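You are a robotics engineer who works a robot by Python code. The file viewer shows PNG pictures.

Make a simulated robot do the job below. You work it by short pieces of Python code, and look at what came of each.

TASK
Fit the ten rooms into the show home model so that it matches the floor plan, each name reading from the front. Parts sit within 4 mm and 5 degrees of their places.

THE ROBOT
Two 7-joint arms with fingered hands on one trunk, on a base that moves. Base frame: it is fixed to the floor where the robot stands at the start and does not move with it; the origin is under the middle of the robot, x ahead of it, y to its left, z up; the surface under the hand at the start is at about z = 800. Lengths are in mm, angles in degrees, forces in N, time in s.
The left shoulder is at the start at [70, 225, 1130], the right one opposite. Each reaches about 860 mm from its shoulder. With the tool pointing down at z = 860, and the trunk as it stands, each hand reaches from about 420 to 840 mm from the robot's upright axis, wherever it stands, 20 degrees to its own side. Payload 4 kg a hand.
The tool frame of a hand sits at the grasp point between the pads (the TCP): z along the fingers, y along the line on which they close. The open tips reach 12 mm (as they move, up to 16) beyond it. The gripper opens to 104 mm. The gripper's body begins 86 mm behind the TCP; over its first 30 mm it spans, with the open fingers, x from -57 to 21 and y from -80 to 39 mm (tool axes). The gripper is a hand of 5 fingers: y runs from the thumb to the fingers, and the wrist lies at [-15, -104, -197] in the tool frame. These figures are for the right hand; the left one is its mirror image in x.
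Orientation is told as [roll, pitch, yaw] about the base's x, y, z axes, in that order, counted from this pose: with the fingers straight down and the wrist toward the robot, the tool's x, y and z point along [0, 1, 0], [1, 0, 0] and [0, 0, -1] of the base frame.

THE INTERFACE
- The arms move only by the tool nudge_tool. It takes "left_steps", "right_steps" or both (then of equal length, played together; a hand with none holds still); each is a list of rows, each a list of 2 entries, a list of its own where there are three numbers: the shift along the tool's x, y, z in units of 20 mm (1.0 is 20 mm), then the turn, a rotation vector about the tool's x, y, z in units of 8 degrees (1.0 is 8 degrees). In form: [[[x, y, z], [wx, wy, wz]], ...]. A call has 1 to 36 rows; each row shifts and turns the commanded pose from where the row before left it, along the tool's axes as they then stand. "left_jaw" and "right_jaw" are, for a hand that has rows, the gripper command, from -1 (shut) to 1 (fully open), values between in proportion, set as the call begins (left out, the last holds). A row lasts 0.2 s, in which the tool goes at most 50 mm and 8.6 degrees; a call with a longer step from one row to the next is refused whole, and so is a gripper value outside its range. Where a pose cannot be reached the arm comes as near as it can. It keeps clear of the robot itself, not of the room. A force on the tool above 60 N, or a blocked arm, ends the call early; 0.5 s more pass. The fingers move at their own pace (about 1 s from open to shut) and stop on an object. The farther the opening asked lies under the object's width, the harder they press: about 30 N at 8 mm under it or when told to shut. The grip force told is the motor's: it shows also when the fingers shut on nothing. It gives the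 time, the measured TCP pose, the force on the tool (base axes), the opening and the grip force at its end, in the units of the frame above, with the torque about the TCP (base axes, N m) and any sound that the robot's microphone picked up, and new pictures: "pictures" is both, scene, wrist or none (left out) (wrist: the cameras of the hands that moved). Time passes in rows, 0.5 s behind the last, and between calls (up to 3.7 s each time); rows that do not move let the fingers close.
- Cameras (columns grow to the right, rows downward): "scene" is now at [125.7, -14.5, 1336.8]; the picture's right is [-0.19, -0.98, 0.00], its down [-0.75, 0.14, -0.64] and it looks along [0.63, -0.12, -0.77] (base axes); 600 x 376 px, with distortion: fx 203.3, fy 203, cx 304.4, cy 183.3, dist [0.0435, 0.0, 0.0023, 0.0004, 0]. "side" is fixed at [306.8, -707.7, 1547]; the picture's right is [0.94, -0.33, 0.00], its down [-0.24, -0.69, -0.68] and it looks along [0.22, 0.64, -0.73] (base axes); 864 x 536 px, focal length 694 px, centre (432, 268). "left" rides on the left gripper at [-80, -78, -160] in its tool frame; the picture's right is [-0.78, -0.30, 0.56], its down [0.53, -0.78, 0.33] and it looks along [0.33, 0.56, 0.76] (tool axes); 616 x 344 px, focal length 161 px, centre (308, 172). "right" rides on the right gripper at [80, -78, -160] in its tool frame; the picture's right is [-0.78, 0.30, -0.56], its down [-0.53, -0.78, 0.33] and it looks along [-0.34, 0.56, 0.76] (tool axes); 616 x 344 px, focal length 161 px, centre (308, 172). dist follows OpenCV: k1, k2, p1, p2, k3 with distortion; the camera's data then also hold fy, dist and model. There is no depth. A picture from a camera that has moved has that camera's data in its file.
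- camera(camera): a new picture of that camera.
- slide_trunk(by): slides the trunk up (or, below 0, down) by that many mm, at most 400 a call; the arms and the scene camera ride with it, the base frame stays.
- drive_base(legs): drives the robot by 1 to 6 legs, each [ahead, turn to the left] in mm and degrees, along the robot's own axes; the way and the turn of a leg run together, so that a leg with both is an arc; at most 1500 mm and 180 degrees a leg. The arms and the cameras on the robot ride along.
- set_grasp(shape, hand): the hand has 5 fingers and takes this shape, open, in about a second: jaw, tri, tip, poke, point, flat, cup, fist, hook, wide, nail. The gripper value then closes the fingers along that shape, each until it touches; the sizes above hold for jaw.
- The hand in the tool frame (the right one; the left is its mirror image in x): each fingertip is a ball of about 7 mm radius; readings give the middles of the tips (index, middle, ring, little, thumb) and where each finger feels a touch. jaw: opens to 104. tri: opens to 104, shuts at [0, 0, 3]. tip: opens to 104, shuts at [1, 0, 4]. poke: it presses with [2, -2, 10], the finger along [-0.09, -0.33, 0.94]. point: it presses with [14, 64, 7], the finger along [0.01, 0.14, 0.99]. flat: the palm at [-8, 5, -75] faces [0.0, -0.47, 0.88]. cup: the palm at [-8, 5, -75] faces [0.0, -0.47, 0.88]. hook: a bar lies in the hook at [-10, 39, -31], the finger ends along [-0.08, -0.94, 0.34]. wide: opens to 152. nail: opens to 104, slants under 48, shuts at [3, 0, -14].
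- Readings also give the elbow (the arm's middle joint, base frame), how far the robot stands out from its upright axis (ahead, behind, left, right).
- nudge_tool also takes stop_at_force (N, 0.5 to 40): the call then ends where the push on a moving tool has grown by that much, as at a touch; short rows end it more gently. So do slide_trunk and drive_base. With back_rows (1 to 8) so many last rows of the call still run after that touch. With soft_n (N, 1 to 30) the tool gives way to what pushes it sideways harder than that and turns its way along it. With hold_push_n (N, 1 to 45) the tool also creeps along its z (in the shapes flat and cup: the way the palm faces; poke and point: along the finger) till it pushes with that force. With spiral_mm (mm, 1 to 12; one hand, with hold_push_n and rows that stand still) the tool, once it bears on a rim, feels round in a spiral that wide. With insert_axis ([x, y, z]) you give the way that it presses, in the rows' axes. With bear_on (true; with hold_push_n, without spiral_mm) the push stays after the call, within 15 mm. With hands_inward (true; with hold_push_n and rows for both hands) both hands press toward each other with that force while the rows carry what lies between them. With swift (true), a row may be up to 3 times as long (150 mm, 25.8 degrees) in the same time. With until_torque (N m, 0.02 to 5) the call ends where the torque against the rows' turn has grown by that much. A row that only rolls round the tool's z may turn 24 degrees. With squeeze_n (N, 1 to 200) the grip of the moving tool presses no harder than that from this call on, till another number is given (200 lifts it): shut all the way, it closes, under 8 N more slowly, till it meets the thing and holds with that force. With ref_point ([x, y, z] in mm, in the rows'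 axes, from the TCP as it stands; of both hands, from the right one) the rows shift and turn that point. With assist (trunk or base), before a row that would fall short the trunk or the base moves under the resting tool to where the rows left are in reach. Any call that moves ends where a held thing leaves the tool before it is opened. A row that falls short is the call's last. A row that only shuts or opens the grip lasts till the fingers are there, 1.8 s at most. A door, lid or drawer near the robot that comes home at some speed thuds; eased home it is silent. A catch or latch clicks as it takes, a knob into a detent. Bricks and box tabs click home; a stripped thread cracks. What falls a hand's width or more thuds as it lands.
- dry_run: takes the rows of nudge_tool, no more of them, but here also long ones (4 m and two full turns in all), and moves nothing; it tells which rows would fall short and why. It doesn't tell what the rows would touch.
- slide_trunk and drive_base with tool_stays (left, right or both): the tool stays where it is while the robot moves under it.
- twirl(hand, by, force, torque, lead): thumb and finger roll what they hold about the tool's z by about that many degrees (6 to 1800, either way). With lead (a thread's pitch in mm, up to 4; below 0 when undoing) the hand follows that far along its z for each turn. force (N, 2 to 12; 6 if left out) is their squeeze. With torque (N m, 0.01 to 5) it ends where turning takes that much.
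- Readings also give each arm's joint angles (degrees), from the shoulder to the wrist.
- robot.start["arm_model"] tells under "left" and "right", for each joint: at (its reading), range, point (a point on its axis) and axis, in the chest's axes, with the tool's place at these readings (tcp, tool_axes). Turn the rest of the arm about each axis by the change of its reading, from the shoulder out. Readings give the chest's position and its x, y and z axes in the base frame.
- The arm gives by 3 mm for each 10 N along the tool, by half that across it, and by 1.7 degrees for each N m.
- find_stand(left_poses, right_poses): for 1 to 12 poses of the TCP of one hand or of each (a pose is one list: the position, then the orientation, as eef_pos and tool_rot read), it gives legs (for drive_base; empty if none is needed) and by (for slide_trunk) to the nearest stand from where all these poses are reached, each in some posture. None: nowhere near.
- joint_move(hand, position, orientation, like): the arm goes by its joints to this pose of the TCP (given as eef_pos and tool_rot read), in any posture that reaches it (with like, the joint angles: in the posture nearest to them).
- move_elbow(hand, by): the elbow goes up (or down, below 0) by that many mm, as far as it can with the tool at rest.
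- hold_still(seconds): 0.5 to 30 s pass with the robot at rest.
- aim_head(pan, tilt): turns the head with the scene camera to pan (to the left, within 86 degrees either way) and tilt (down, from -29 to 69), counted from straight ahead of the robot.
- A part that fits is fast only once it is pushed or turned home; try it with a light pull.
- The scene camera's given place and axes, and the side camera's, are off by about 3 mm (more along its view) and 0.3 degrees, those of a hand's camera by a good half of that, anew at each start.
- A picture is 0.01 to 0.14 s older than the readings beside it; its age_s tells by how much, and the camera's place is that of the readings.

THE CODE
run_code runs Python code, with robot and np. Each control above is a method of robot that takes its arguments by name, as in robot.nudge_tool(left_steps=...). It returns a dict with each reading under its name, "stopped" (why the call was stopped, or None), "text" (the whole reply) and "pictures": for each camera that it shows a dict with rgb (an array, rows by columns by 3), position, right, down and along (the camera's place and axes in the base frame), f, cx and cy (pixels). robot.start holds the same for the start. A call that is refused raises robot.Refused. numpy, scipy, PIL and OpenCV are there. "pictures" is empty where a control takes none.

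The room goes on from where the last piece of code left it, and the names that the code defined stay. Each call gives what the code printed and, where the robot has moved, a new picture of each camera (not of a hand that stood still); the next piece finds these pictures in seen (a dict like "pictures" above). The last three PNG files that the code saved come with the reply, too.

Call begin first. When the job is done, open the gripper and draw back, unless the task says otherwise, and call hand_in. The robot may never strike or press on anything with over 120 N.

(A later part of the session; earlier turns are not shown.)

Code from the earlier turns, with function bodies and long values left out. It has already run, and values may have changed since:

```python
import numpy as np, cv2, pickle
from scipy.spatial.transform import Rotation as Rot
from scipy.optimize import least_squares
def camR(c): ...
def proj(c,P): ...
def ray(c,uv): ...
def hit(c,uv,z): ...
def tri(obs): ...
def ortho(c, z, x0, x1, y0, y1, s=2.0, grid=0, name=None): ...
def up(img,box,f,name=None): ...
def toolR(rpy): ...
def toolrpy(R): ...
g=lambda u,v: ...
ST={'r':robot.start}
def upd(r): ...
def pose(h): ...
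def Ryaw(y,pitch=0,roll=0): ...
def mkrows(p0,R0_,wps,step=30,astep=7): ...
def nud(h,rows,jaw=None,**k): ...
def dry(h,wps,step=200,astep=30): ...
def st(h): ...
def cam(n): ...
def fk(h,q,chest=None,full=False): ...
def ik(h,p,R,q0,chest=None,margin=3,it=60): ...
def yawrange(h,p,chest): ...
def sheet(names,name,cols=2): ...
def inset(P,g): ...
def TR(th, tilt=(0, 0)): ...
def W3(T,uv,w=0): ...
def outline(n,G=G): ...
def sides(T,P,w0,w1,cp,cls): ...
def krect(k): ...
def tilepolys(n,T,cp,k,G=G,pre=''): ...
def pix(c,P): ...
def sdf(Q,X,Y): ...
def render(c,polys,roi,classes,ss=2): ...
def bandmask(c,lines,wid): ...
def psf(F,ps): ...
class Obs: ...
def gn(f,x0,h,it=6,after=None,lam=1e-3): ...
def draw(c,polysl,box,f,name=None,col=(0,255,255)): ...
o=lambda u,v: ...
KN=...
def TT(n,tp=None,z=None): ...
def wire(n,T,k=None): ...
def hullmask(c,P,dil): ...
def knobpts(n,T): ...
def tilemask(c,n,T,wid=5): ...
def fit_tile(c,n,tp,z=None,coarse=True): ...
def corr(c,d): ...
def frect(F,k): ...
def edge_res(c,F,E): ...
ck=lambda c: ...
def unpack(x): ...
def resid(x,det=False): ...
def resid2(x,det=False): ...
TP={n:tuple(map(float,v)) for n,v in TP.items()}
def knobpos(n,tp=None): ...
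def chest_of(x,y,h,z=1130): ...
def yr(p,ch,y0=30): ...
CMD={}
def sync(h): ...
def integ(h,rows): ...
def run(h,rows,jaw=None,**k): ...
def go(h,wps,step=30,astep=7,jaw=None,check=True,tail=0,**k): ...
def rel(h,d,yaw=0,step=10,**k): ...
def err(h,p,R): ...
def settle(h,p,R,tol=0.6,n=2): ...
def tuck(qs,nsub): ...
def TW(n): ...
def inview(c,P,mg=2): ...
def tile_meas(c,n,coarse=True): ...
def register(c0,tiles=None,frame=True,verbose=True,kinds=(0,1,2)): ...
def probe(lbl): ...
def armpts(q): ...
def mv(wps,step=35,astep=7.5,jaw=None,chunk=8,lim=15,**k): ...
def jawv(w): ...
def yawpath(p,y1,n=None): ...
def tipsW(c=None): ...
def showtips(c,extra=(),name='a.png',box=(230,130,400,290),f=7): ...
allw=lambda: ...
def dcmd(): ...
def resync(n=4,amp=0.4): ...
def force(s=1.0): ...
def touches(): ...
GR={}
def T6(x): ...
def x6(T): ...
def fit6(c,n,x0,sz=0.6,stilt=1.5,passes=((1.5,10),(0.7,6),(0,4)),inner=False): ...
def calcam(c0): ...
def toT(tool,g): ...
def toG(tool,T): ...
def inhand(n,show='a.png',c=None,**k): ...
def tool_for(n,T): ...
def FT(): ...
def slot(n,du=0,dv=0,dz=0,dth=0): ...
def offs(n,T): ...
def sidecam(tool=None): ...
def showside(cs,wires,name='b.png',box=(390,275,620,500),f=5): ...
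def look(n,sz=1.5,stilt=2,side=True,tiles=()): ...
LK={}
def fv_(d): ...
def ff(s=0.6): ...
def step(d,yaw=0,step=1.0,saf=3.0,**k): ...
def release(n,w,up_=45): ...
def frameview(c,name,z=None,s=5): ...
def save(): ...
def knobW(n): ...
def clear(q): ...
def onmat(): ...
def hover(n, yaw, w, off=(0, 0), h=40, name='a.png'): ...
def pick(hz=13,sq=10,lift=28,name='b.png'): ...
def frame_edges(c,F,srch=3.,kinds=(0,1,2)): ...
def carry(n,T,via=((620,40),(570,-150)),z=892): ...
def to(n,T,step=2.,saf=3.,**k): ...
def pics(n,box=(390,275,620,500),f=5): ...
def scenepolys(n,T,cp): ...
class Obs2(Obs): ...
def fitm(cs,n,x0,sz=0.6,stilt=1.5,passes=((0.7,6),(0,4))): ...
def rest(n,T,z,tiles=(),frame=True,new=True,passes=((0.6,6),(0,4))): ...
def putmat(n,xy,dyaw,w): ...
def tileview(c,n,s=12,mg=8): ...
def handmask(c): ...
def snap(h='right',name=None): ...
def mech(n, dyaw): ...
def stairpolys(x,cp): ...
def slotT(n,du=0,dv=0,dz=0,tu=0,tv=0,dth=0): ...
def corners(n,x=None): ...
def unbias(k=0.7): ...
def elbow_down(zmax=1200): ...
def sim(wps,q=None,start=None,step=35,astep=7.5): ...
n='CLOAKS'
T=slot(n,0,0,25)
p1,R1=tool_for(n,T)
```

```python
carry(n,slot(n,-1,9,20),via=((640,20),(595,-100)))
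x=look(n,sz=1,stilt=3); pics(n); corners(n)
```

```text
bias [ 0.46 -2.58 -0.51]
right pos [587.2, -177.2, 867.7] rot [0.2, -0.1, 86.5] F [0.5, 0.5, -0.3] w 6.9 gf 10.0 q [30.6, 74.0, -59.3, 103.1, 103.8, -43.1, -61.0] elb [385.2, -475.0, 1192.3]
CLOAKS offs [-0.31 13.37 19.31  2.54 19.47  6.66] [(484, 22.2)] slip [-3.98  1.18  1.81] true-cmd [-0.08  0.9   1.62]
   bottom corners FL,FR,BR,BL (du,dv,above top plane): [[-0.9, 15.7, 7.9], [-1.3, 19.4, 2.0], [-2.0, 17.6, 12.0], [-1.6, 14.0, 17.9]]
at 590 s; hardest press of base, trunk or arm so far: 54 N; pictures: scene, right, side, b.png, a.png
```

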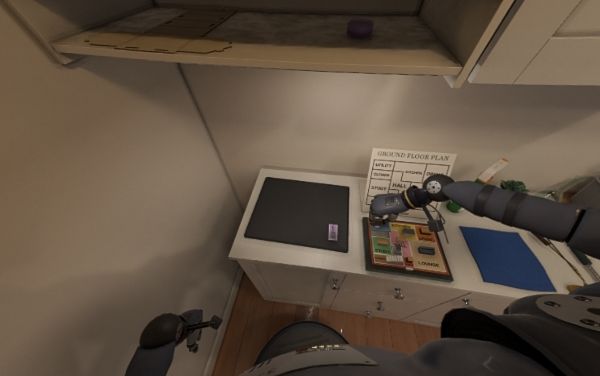

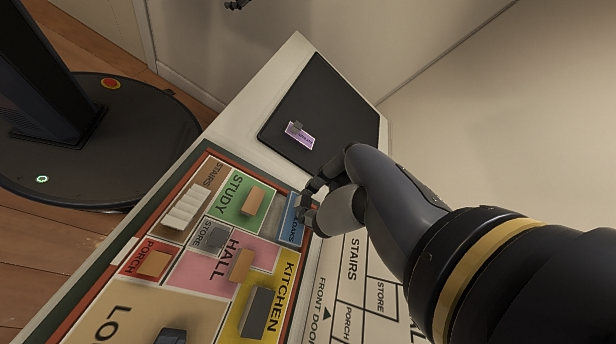

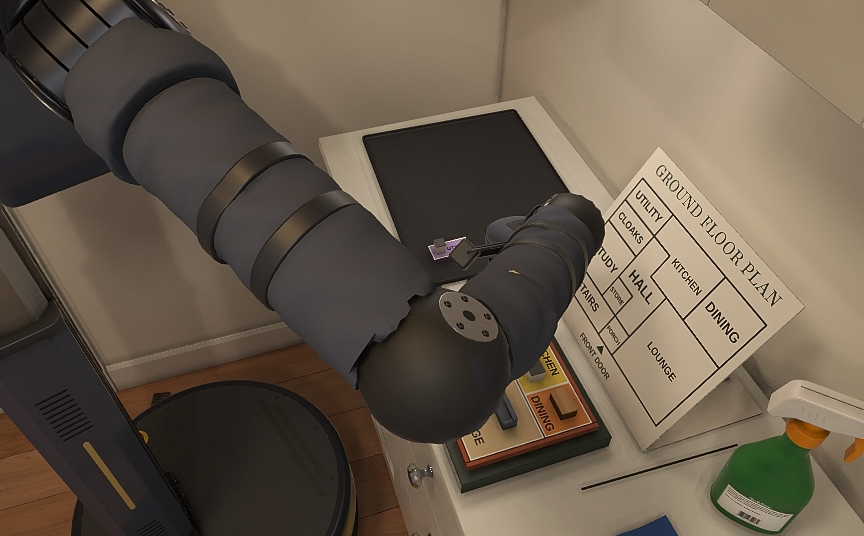

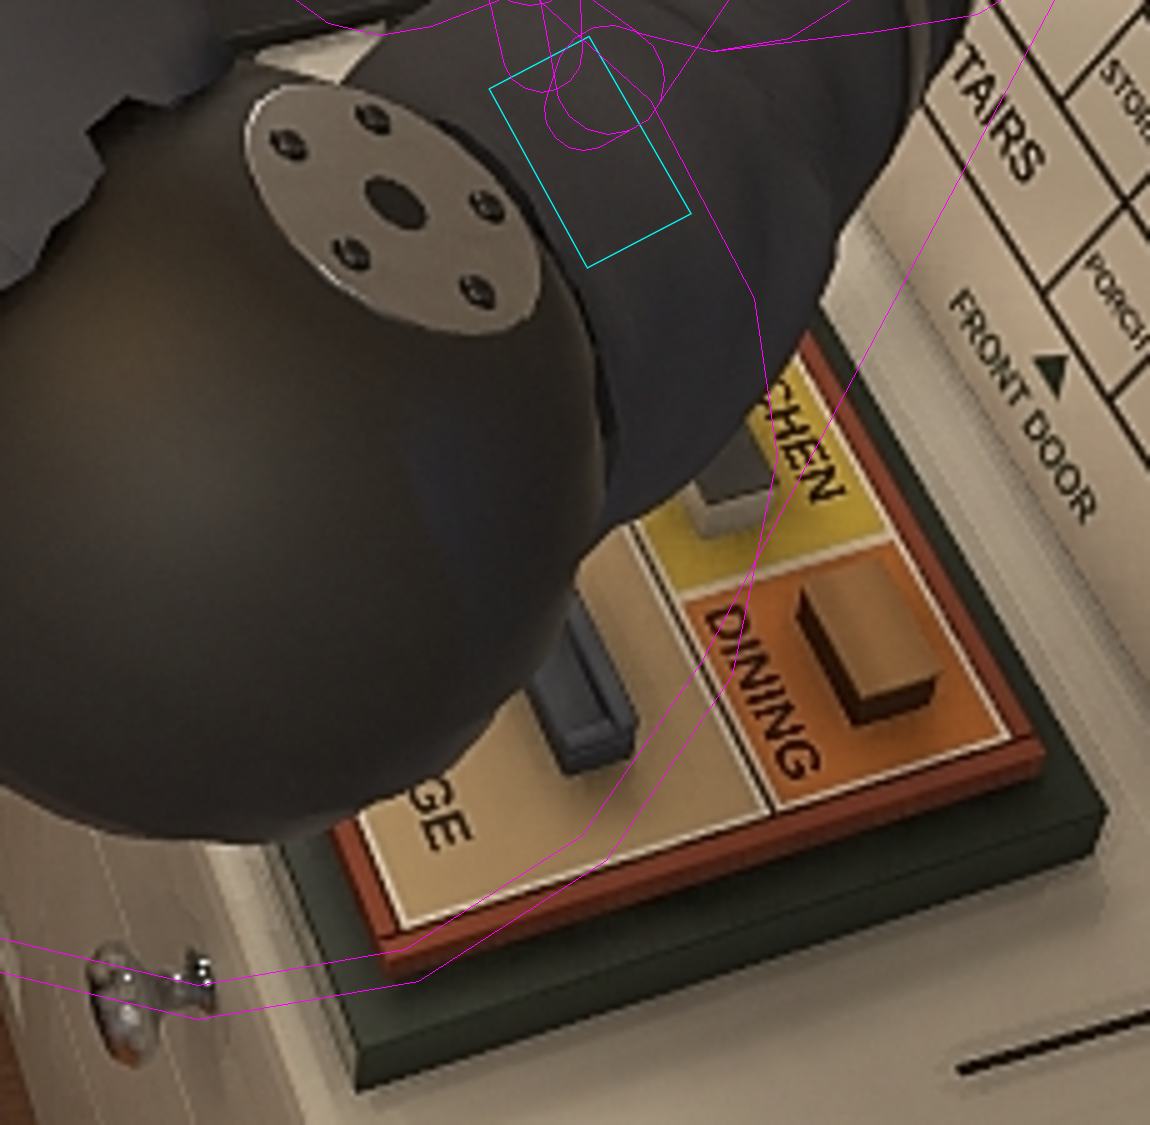

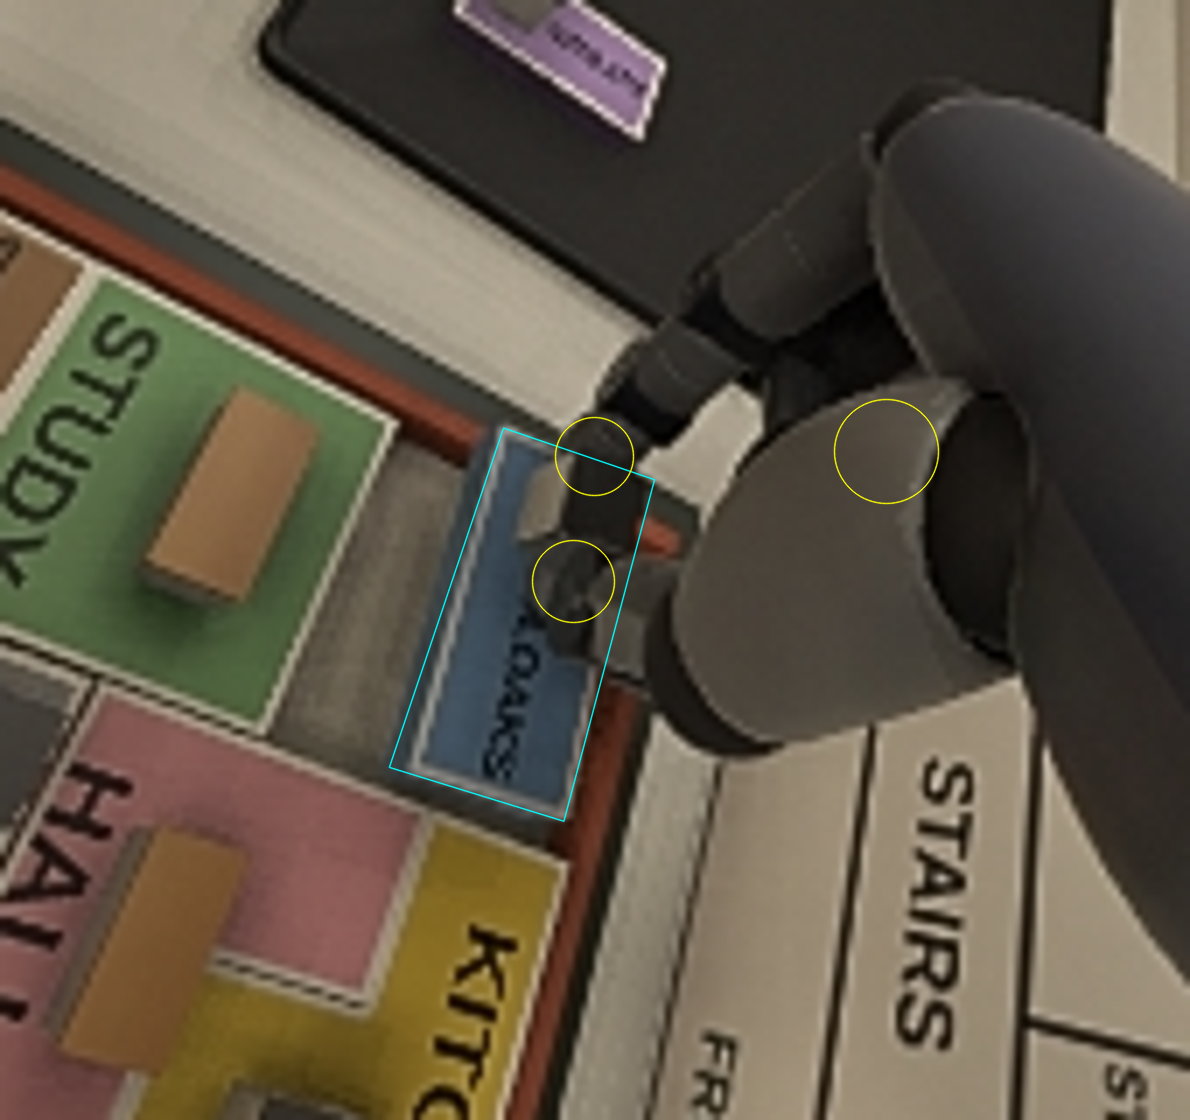

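```python
c=LK['c']; print(ST['r']['right_fingertips'],touches())
def z2p(q,box=(220,130,390,290),f=7): return np.array(q)/f+np.array(box[:2])-.5
def pnp(c,n,idx,qs,x0,sz=.5,stilt=2):
    qs=z2p(qs); O=outline(n)[list(idx)]
    f=lambda x:np.r_[(pix(c,W3(T6(x),O))-qs).ravel()/.3,(x[2]-x0[2])/sz,(x[4:]-x0[4:])/stilt]
    r=least_squares(f,x0); return r.x,r.fun
tp=c['true']; x0=np.array([tp[0][0],tp[0][1]-19,tp[0][2]-13.8,-0.84,0,0])
x1,fr=pnp(c,n,(0,1,2),[(505,430),(407,773),(564,820)],x0); print(x1,offs(n,T6(x1)),fr)
for stl in (0.5,2,5):
    x,obs=fitm([c],n,x1,sz=.4,stilt=stl,passes=((0,3),(0,3)))
    print(stl,offs(n,T6(x)),[(o_.n,float(np.sqrt((o_.r**2).mean()).round(1))) for o_ in obs],toG(c['true'],T6(x))[0])
LK['x']=x; GR[n]=toG(c['true'],T6(x)); showtips(c,[W3(T6(x),outline(n)),W3(T6(x),outline(n),-10)],'a.png',box=(220,130,390,290))
```

```text
[[1.7, 8.7, 4.7], [-7.4, -2.0, -59.0], [-25.7, -4.3, -65.8], [-36.5, -6.5, -70.1], [-1.8, -14.0, 3.5]] ['right_touch: [[1.7, 5.3, 4.4], -, -, -, [0.6, -9.6, 2.5]]']
[ 588.87 -194.84  855.12    2.81   -0.73    0.4 ] [ 0.26 13.15 20.65  3.66 -0.39 -0.74] [-0.08 -1.99 -0.29 -0.07  0.79  1.63 -1.06 -0.36  0.2 ]
0.5 [ 0.14 12.64 21.24  4.58  0.08 -0.56] [(477, 10.0)] [ -1.73 -18.3   13.71]
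2 [ 0.05 12.78 21.01  4.83  0.45  0.08] [(480, 10.2)] [ -1.86 -18.21  13.95]
5 [ 0.04 12.79 20.98  4.88  0.5   0.2 ] [(477, 10.3)] [ -1.88 -18.2   13.97]
at 590 s; hardest press of base, trunk or arm so far: 54 N; pictures: a.png
```

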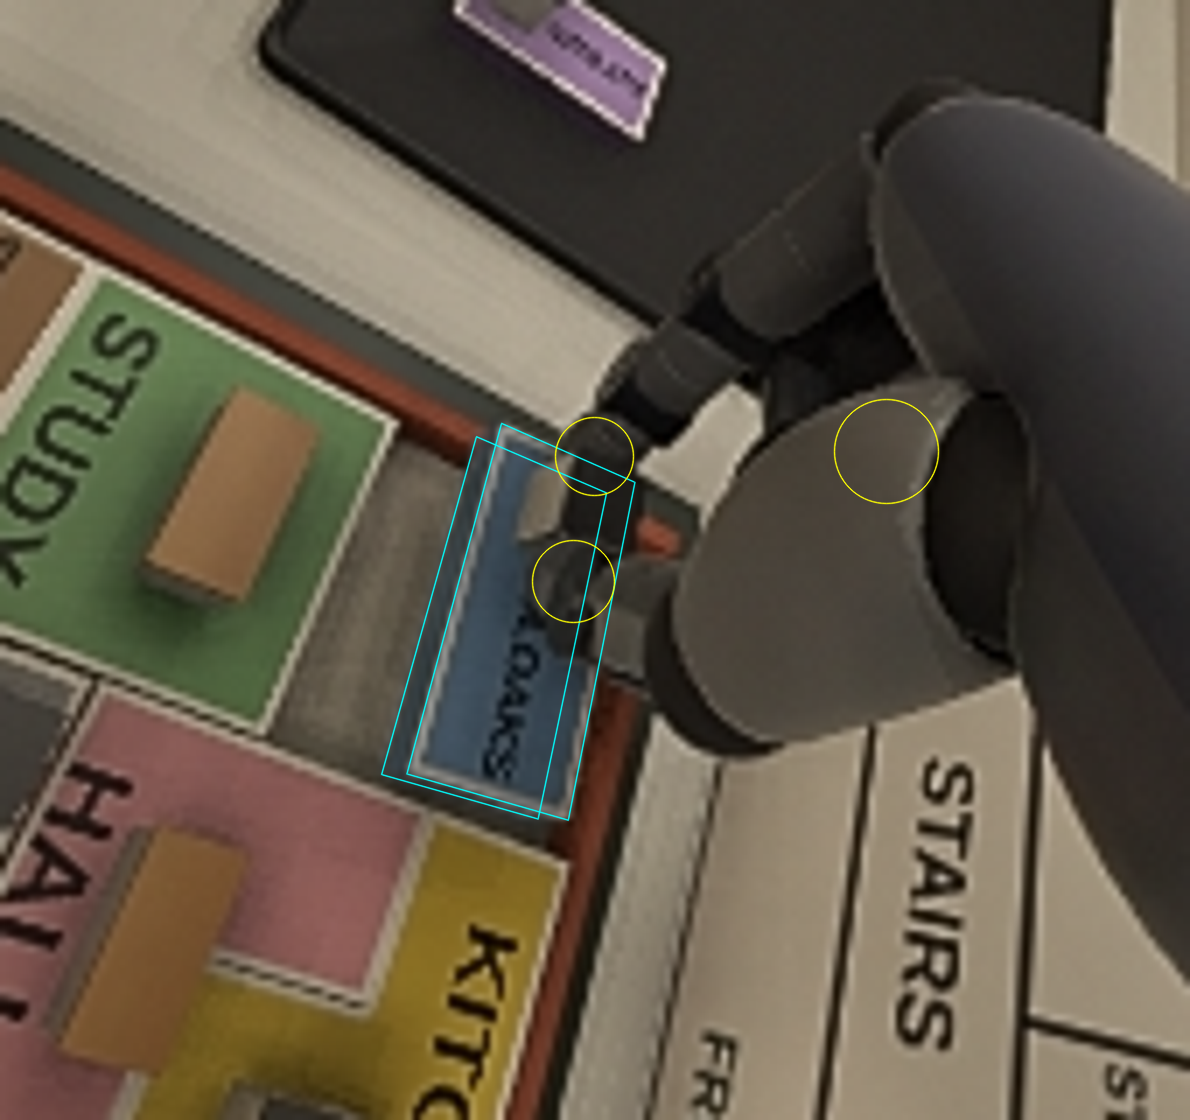

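```python
def look1(n,sz=.4,stilt=1.5,verbose=True):
    c=register(snap(),[],True,verbose=False); x0=x6(toT(c['true'],GR[n])); best=None
    kl=np.array([KN[n][0],KN[n][1],0.])
    for dth,dvv in ((0,0),(4,1.2),(-4,-1.2)):
        T0=T6(x0); R=Rot.from_euler('z',dth,degrees=True).as_matrix()@T0[1]
        p=T0[0]+T0[1]@kl-R@kl+T0[1][:,1]*dvv
        x,obs=fitm([c],n,x6((p,R)),sz=sz,stilt=stilt,passes=((0.7,5),(0,3)))
        e=float(np.sqrt((obs[0].r**2).mean()))
        if best is None or e<best[0]-.3: best=(e,x,obs[0].n)
        if e<11.5: break
    e,x,m=best; g=toG(c['true'],T6(x)); tips=np.array(ST['r']['right_fingertips'])
    print(n,'offs',offs(n,T6(x)),(m,round(e,1)),'in tool',g[0],'tips',tips[0],tips[4],'true-cmd',c['true'][0]-CMD['right'][0]); GR[n]=g
    LK.update(c=c,x=x); return x
def pic1(n,name='a.png',box=(220,130,390,290)):
    T=T6(LK['x']); showtips(LK['c'],[W3(T,outline(n)),W3(T,outline(n),-10)],name,box=box)
unbias(0.7)
to(n,slot(n,-1,12,17),step=3); look1(n)
for i in range(3):
    upd(robot.hold_still(seconds=0.5)); look1(n)
rel('right',(0,0,1)); look1(n); rel('right',(0,0,-1)); look1(n)
pic1(n)
```

```text
F(u,v,w) [-0.11  0.18 -0.14] w 6.9
CLOAKS offs [-0.67 11.11 16.12 -1.76 -0.4  -0.16] (487, 9.0) in tool [ -0.71 -18.4   13.62] tips [1.7 8.7 4.7] [ -0.6 -14.2   2.7] true-cmd [ 0.12 -0.32 -1.18]
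CLOAKS offs [-0.63  9.88 16.43 -4.26 -1.05 -1.01] (497, 10.3) in tool [  0.49 -18.65  13.31] tips [2.6 9.5 5.1] [ -0.6 -14.2   2.7] true-cmd [ 0.1  -0.26 -1.19]
CLOAKS offs [-0.54  9.71 16.81 -4.39 -1.34 -1.27] (493, 10.7) in tool [  0.66 -18.75  12.97] tips [2.6 9.5 5.1] [ -0.6 -14.2   2.7] true-cmd [ 0.12 -0.27 -1.15]
CLOAKS offs [-0.5   9.62 16.96 -4.45 -1.43 -1.41] (493, 9.9) in tool [  0.74 -18.8   12.78] tips [2.6 9.5 5.1] [ -0.6 -14.2   2.7] true-cmd [ 0.11 -0.28 -1.19]
CLOAKS offs [-0.43  9.63 17.82 -4.44 -1.55 -1.43] (489, 10.0) in tool [  0.82 -18.83  12.63] tips [2.6 9.5 5.1] [ -0.6 -14.2   2.7] true-cmd [ 0.2  -0.31 -1.5 ]
CLOAKS offs [-1.34  9.62 16.81 -4.64 -1.62 -1.47] (502, 10.6) in tool [  0.9  -18.84  12.64] tips [2.6 9.5 5.1] [ -0.2 -14.2   3. ] true-cmd [ 0.29  0.61 -1.51]
at 595 s; hardest press of base, trunk or arm so far: 54 N; pictures: scene, right, side, a.png
```

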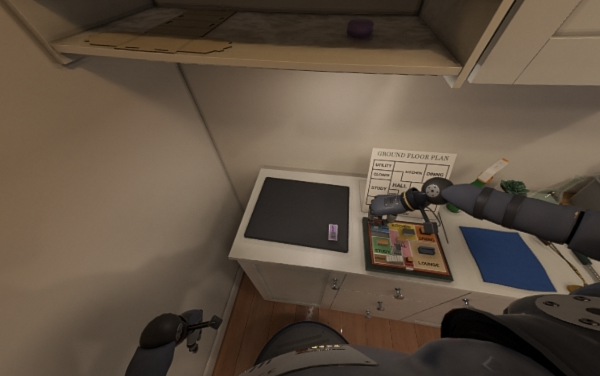

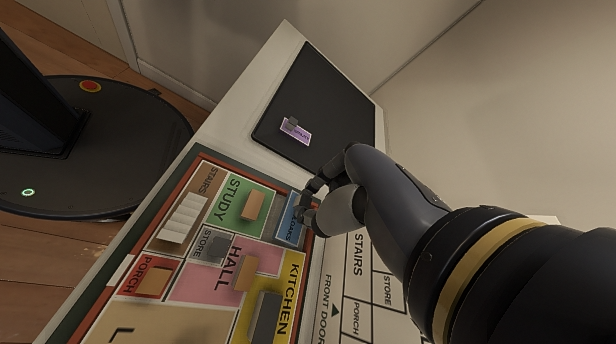

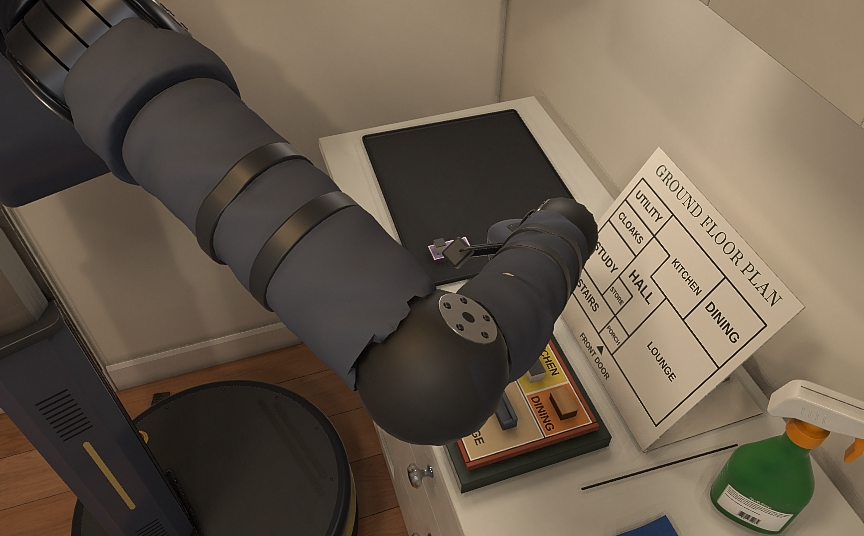

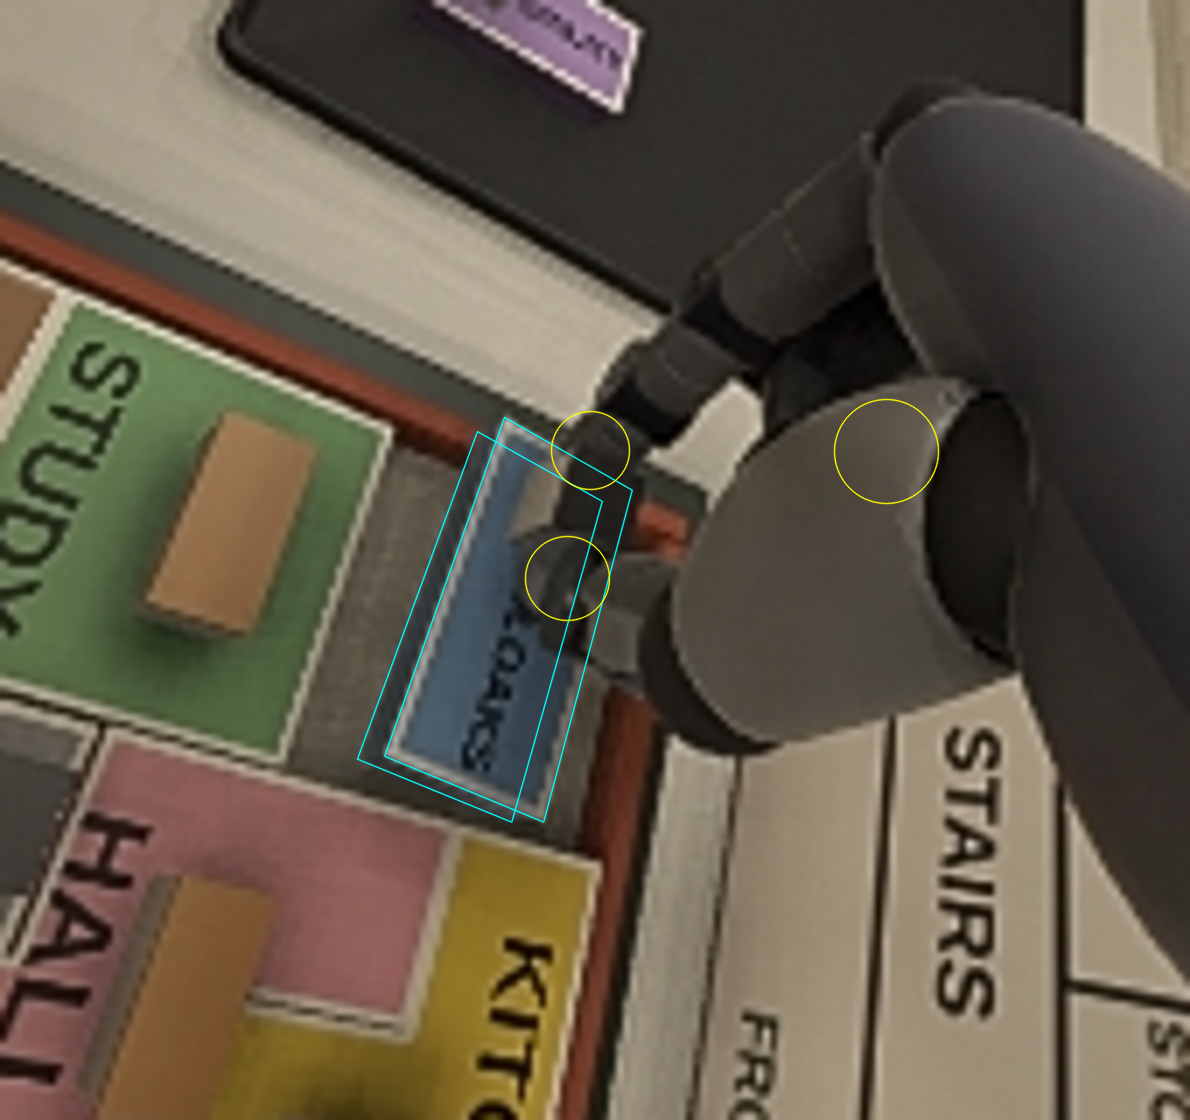

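```python
def fixz(n,z=13.8):
    # refit with the grip height and tilt held at what they were on the mat
    c=LK['c']; x=LK['x'].copy(); g=toG(c['true'],T6(x)); d=(T6(x)[0]-c['position']); d/=abs(d[2])
    x[:3]+=d*(z-g[0][2]); rv=Rot.from_matrix(c['true'][1]@Ryaw(toolrpy(c['true'][1])[2]).T).as_rotvec(degrees=True); x[4:]=rv[:2]
    x,obs=fitm([c],n,x,sz=.12,stilt=.3,passes=((0,3),)); LK['x']=x; GR[n]=toG(c['true'],T6(x)); print('  fixz',offs(n,T6(x)),round(float(np.sqrt((obs[0].r**2).mean())),1),GR[n][0])
fixz(n); unbias(0.7)
to(n,slotT(n,-3,10,17,0,7),step=3); look1(n,sz=.15,stilt=.3); corners(n)
to(n,slotT(n,-3,10,9.5,0,7),step=2); look1(n,sz=.15,stilt=.3); corners(n); pic1(n)
```

```text
fixz [-1.66 10.2  15.67 -4.12 -0.51 -0.18] 11.2 [  0.35 -18.46  13.77]
  F(u,v,w) [ 0.04 -0.07  0.24] w 6.8
CLOAKS offs [-3.82  8.08 16.89 -2.74 -0.2   7.09] (482, 16.3) in tool [  1.76 -18.47  13.8 ] tips [2.6 9.5 5.1] [ -0.2 -14.2   3. ] true-cmd [-0.62  0.8  -0.11]
   bottom corners FL,FR,BR,BL (du,dv,above top plane): [[-5.5, 9.5, 10.8], [-6.0, 6.6, 3.4], [-4.6, 6.6, 3.1], [-4.1, 9.5, 10.5]]
  F(u,v,w) [-0.02  0.28  0.22] w 6.8
CLOAKS offs [-3.53 10.6   9.17  0.89  0.43  7.37] (484, 16.4) in tool [  1.43 -18.51  13.76] tips [2.6 9.5 5.1] [ -0.2 -14.2   3. ] true-cmd [ 0.09  0.52 -0.3 ]
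   bottom corners FL,FR,BR,BL (du,dv,above top plane): [[-4.3, 10.2, 2.9], [-4.8, 11.2, -4.7], [-5.3, 11.1, -4.4], [-4.8, 10.2, 3.2]]
at 599 s; hardest press of base, trunk or arm so far: 54 N; pictures: scene, right, side, a.png
```

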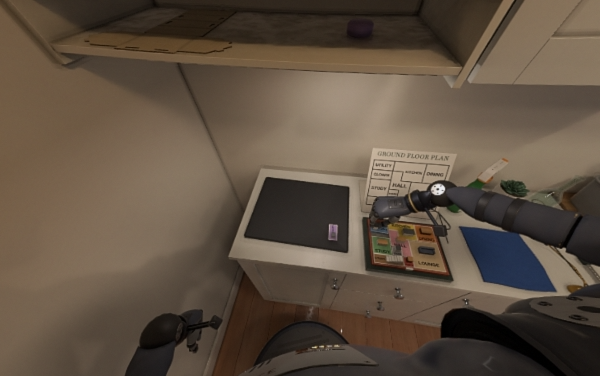

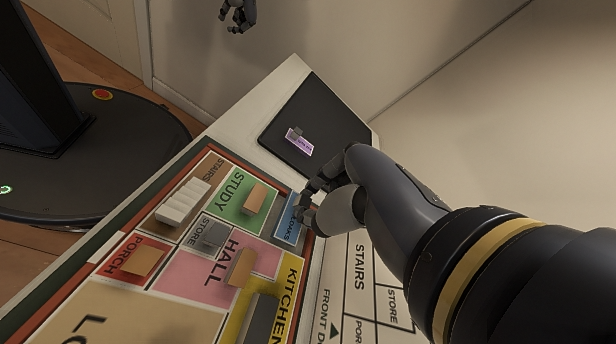

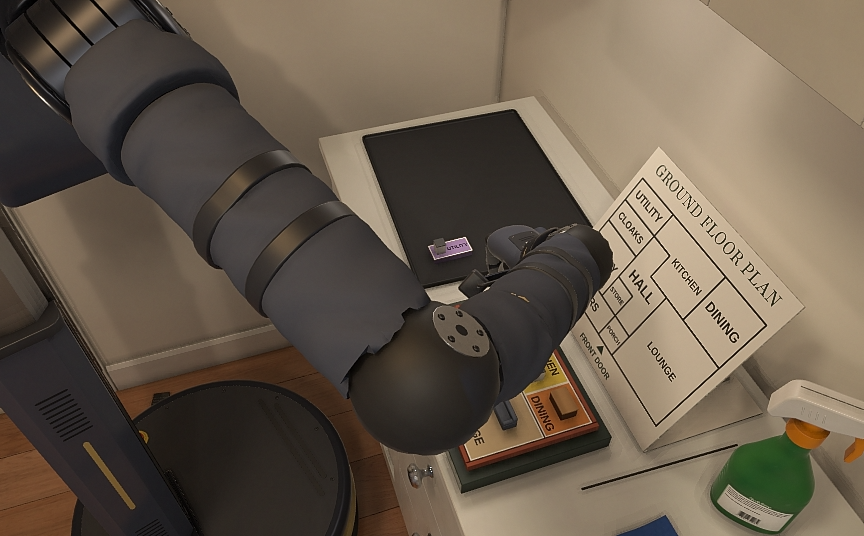

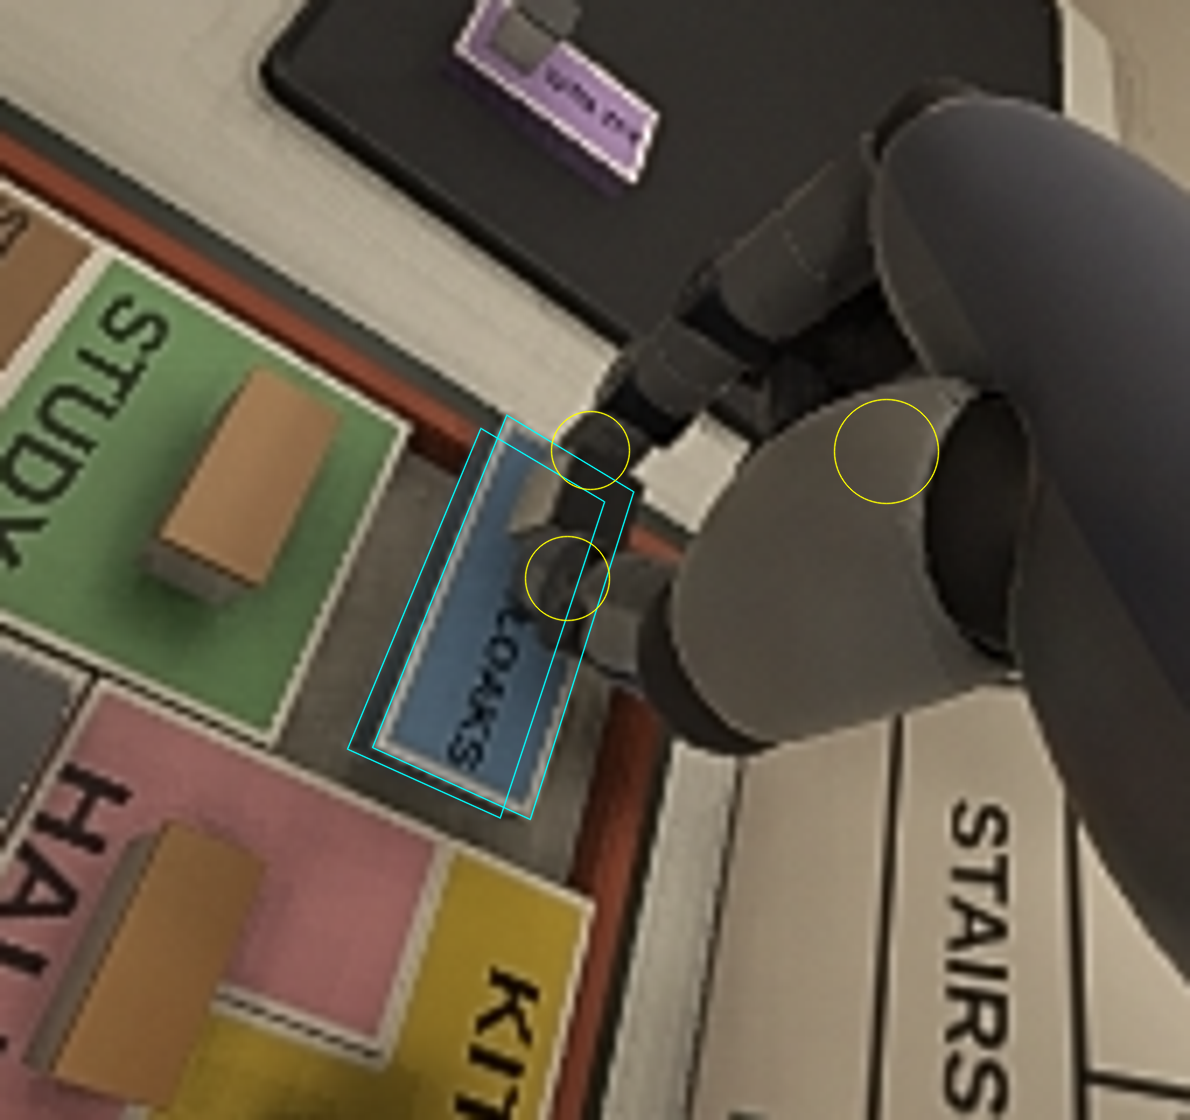

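```python
unbias(0.6)
r,f=step((5,0,0),step=1.5,saf=2)
for i in range(4):
    if f[0]<-1.0: break
    r,f=step((1,0,0),step=1,saf=2)
look1(n,sz=.15,stilt=.4); corners(n); pic1(n)
```

```text
step (5, 0, 0) F(u,v,w) [-0.11  0.08 -0.01] w 6.8
  step (1, 0, 0) F(u,v,w) [-0.27  0.05 -0.14] w 6.8
  step (1, 0, 0) F(u,v,w) [-0.97  0.13 -0.07] w 6.8
  step (1, 0, 0) F(u,v,w) [-2.64  0.26  0.3 ] w 6.8
CLOAKS offs [ 2.91 10.19  9.48  0.56  0.8   8.11] (470, 12.2) in tool [  1.28 -18.09  13.9 ] tips [1.3 9.5 5.2] [ -0.2 -14.2   3. ] true-cmd [-0.49  1.34  0.3 ]
   bottom corners FL,FR,BR,BL (du,dv,above top plane): [[1.9, 10.0, 3.6], [1.3, 10.6, -4.8], [1.1, 10.6, -4.4], [1.7, 10.0, 4.0]]
at 604 s; hardest press of base, trunk or arm so far: 54 N; pictures: scene, right, side, a.png
```

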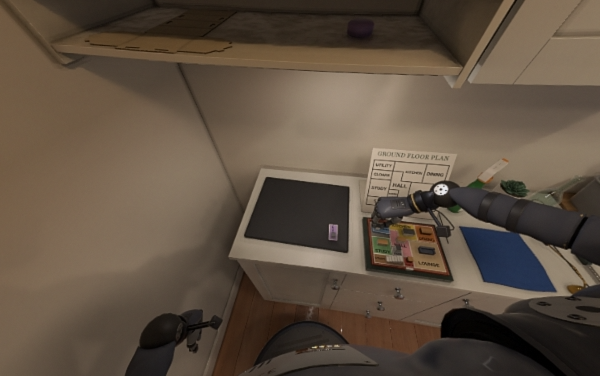

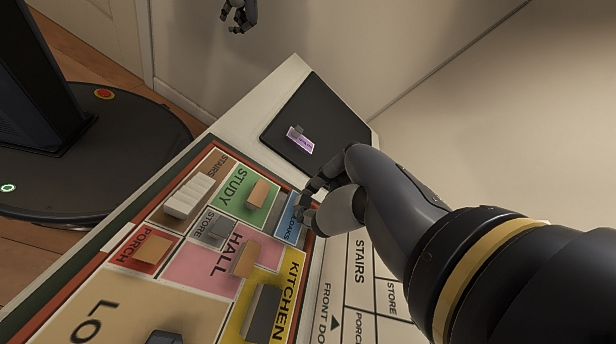

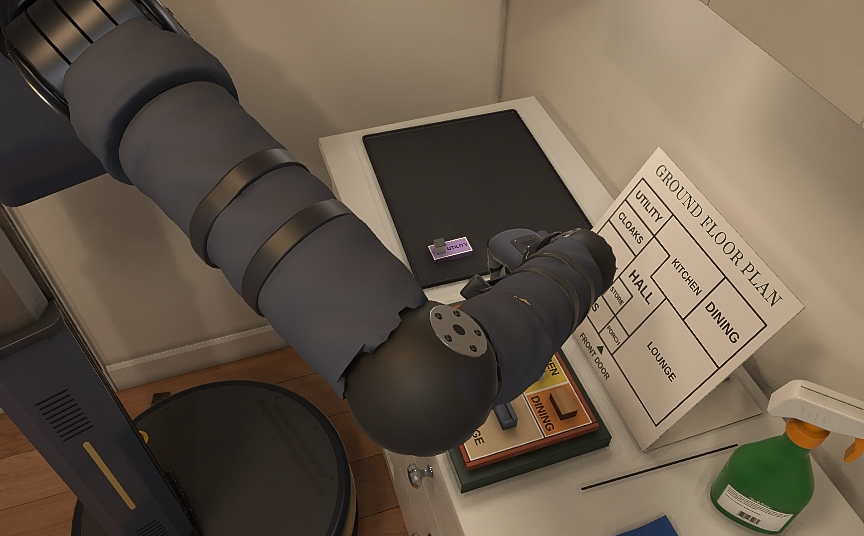

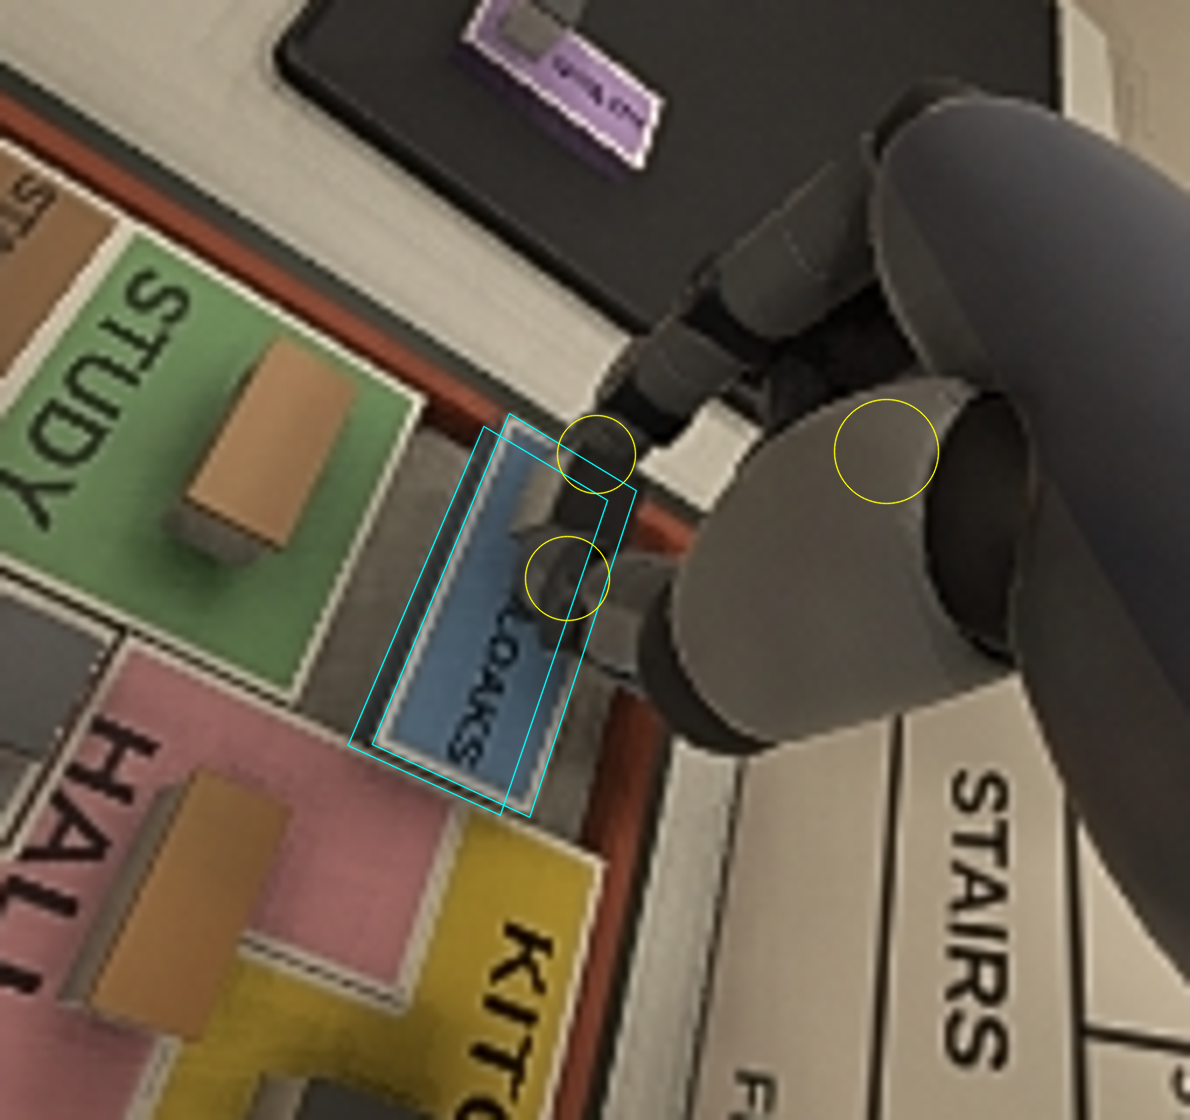

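```python
def pivot(P,rv,d=(0,0,0),astep=1.5,saf=3.,step=1.5):
    p,R=CMD['right']; Q=Rot.from_rotvec(FT()[1]@np.array(rv,float),degrees=True).as_matrix()
    r=go('right',[(P+Q@(p-P)+fv_(d),Q@R)],step=step,astep=astep,check=False,stop_at_force=saf); f=ff(); print('  pivot',rv,d,'F(u,v,w)',f); return r,f
P=W3(FT(),np.array([[-45+1.4,40.]]))[0]
r,f=pivot(P,(0,-7,0),(-0.3,0,0))
look1(n,sz=.15,stilt=.4); corners(n); pic1(n)
```

```text
pivot (0, -7, 0) (-0.3, 0, 0) F(u,v,w) [-1.87  0.2  -0.17]
CLOAKS offs [ 2.07 10.24  6.43  0.24  0.64  1.44] (483, 9.4) in tool [  1.58 -18.21  13.9 ] tips [1.3 9.5 5.2] [ -0.2 -14.2   3. ] true-cmd [-0.15  1.09  0.6 ]
   bottom corners FL,FR,BR,BL (du,dv,above top plane): [[1.9, 10.2, -3.0], [1.9, 10.5, -4.5], [1.8, 10.5, -4.1], [1.8, 10.2, -2.7]]
at 606 s; hardest press of base, trunk or arm so far: 54 N; pictures: scene, right, side, a.png
```

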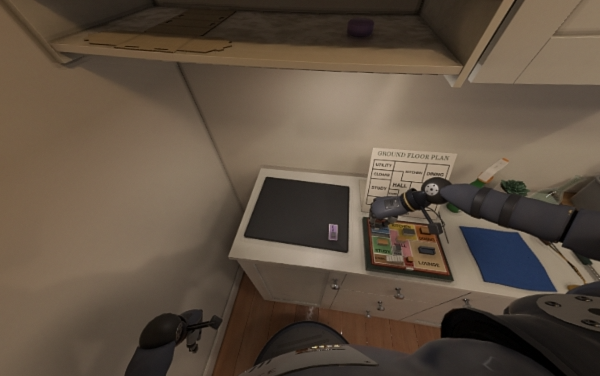

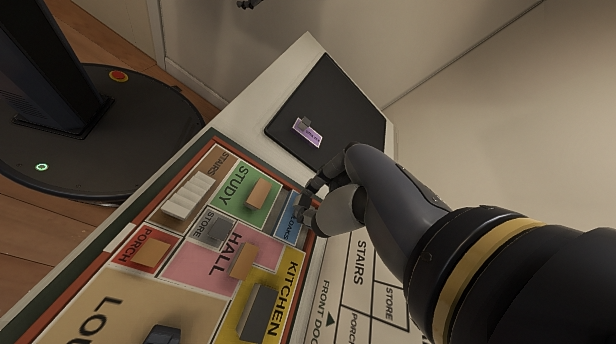

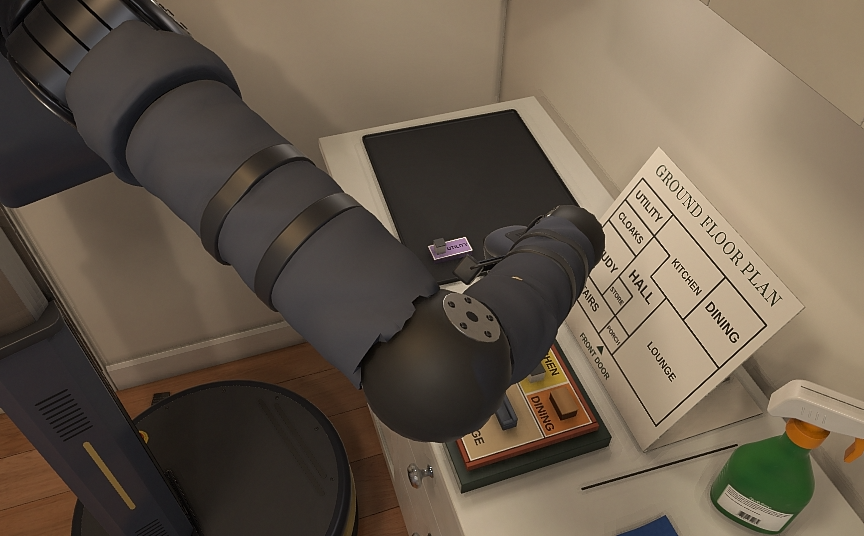

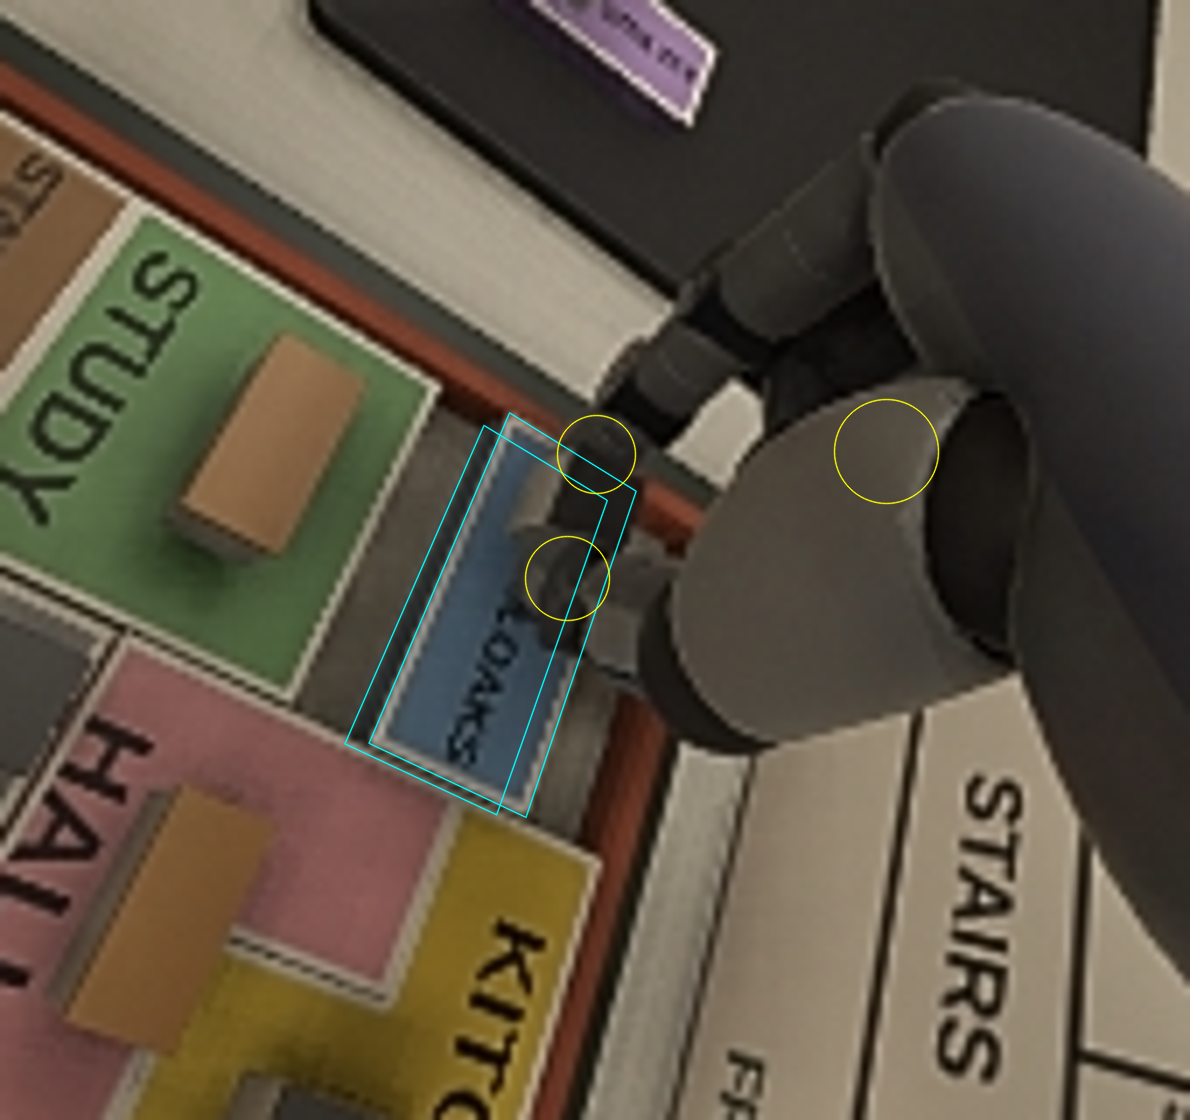

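```python
step((-1.3,0,-4),step=1.5,saf=2.5)
r,f=step((0,-8,0),step=2,saf=2)
look1(n,sz=.15,stilt=.4); corners(n); pic1(n)
```

```text
step (-1.3, 0, -4) F(u,v,w) [-0.99  0.34 -0.11] w 6.8
  step (0, -8, 0) F(u,v,w) [-0.54  0.22 -0.17] w 6.8
CLOAKS offs [1.58 2.9  2.66 0.96 0.61 0.95] (483, 8.8) in tool [  1.33 -18.38  13.76] tips [1.9 8.5 5.2] [ -0.2 -14.2   3. ] true-cmd [0.25 0.46 0.67]
   bottom corners FL,FR,BR,BL (du,dv,above top plane): [[1.7, 2.5, -7.0], [1.7, 3.5, -8.0], [1.2, 3.5, -7.7], [1.2, 2.5, -6.7]]
at 610 s; hardest press of base, trunk or arm so far: 54 N; pictures: scene, right, side, a.png
```

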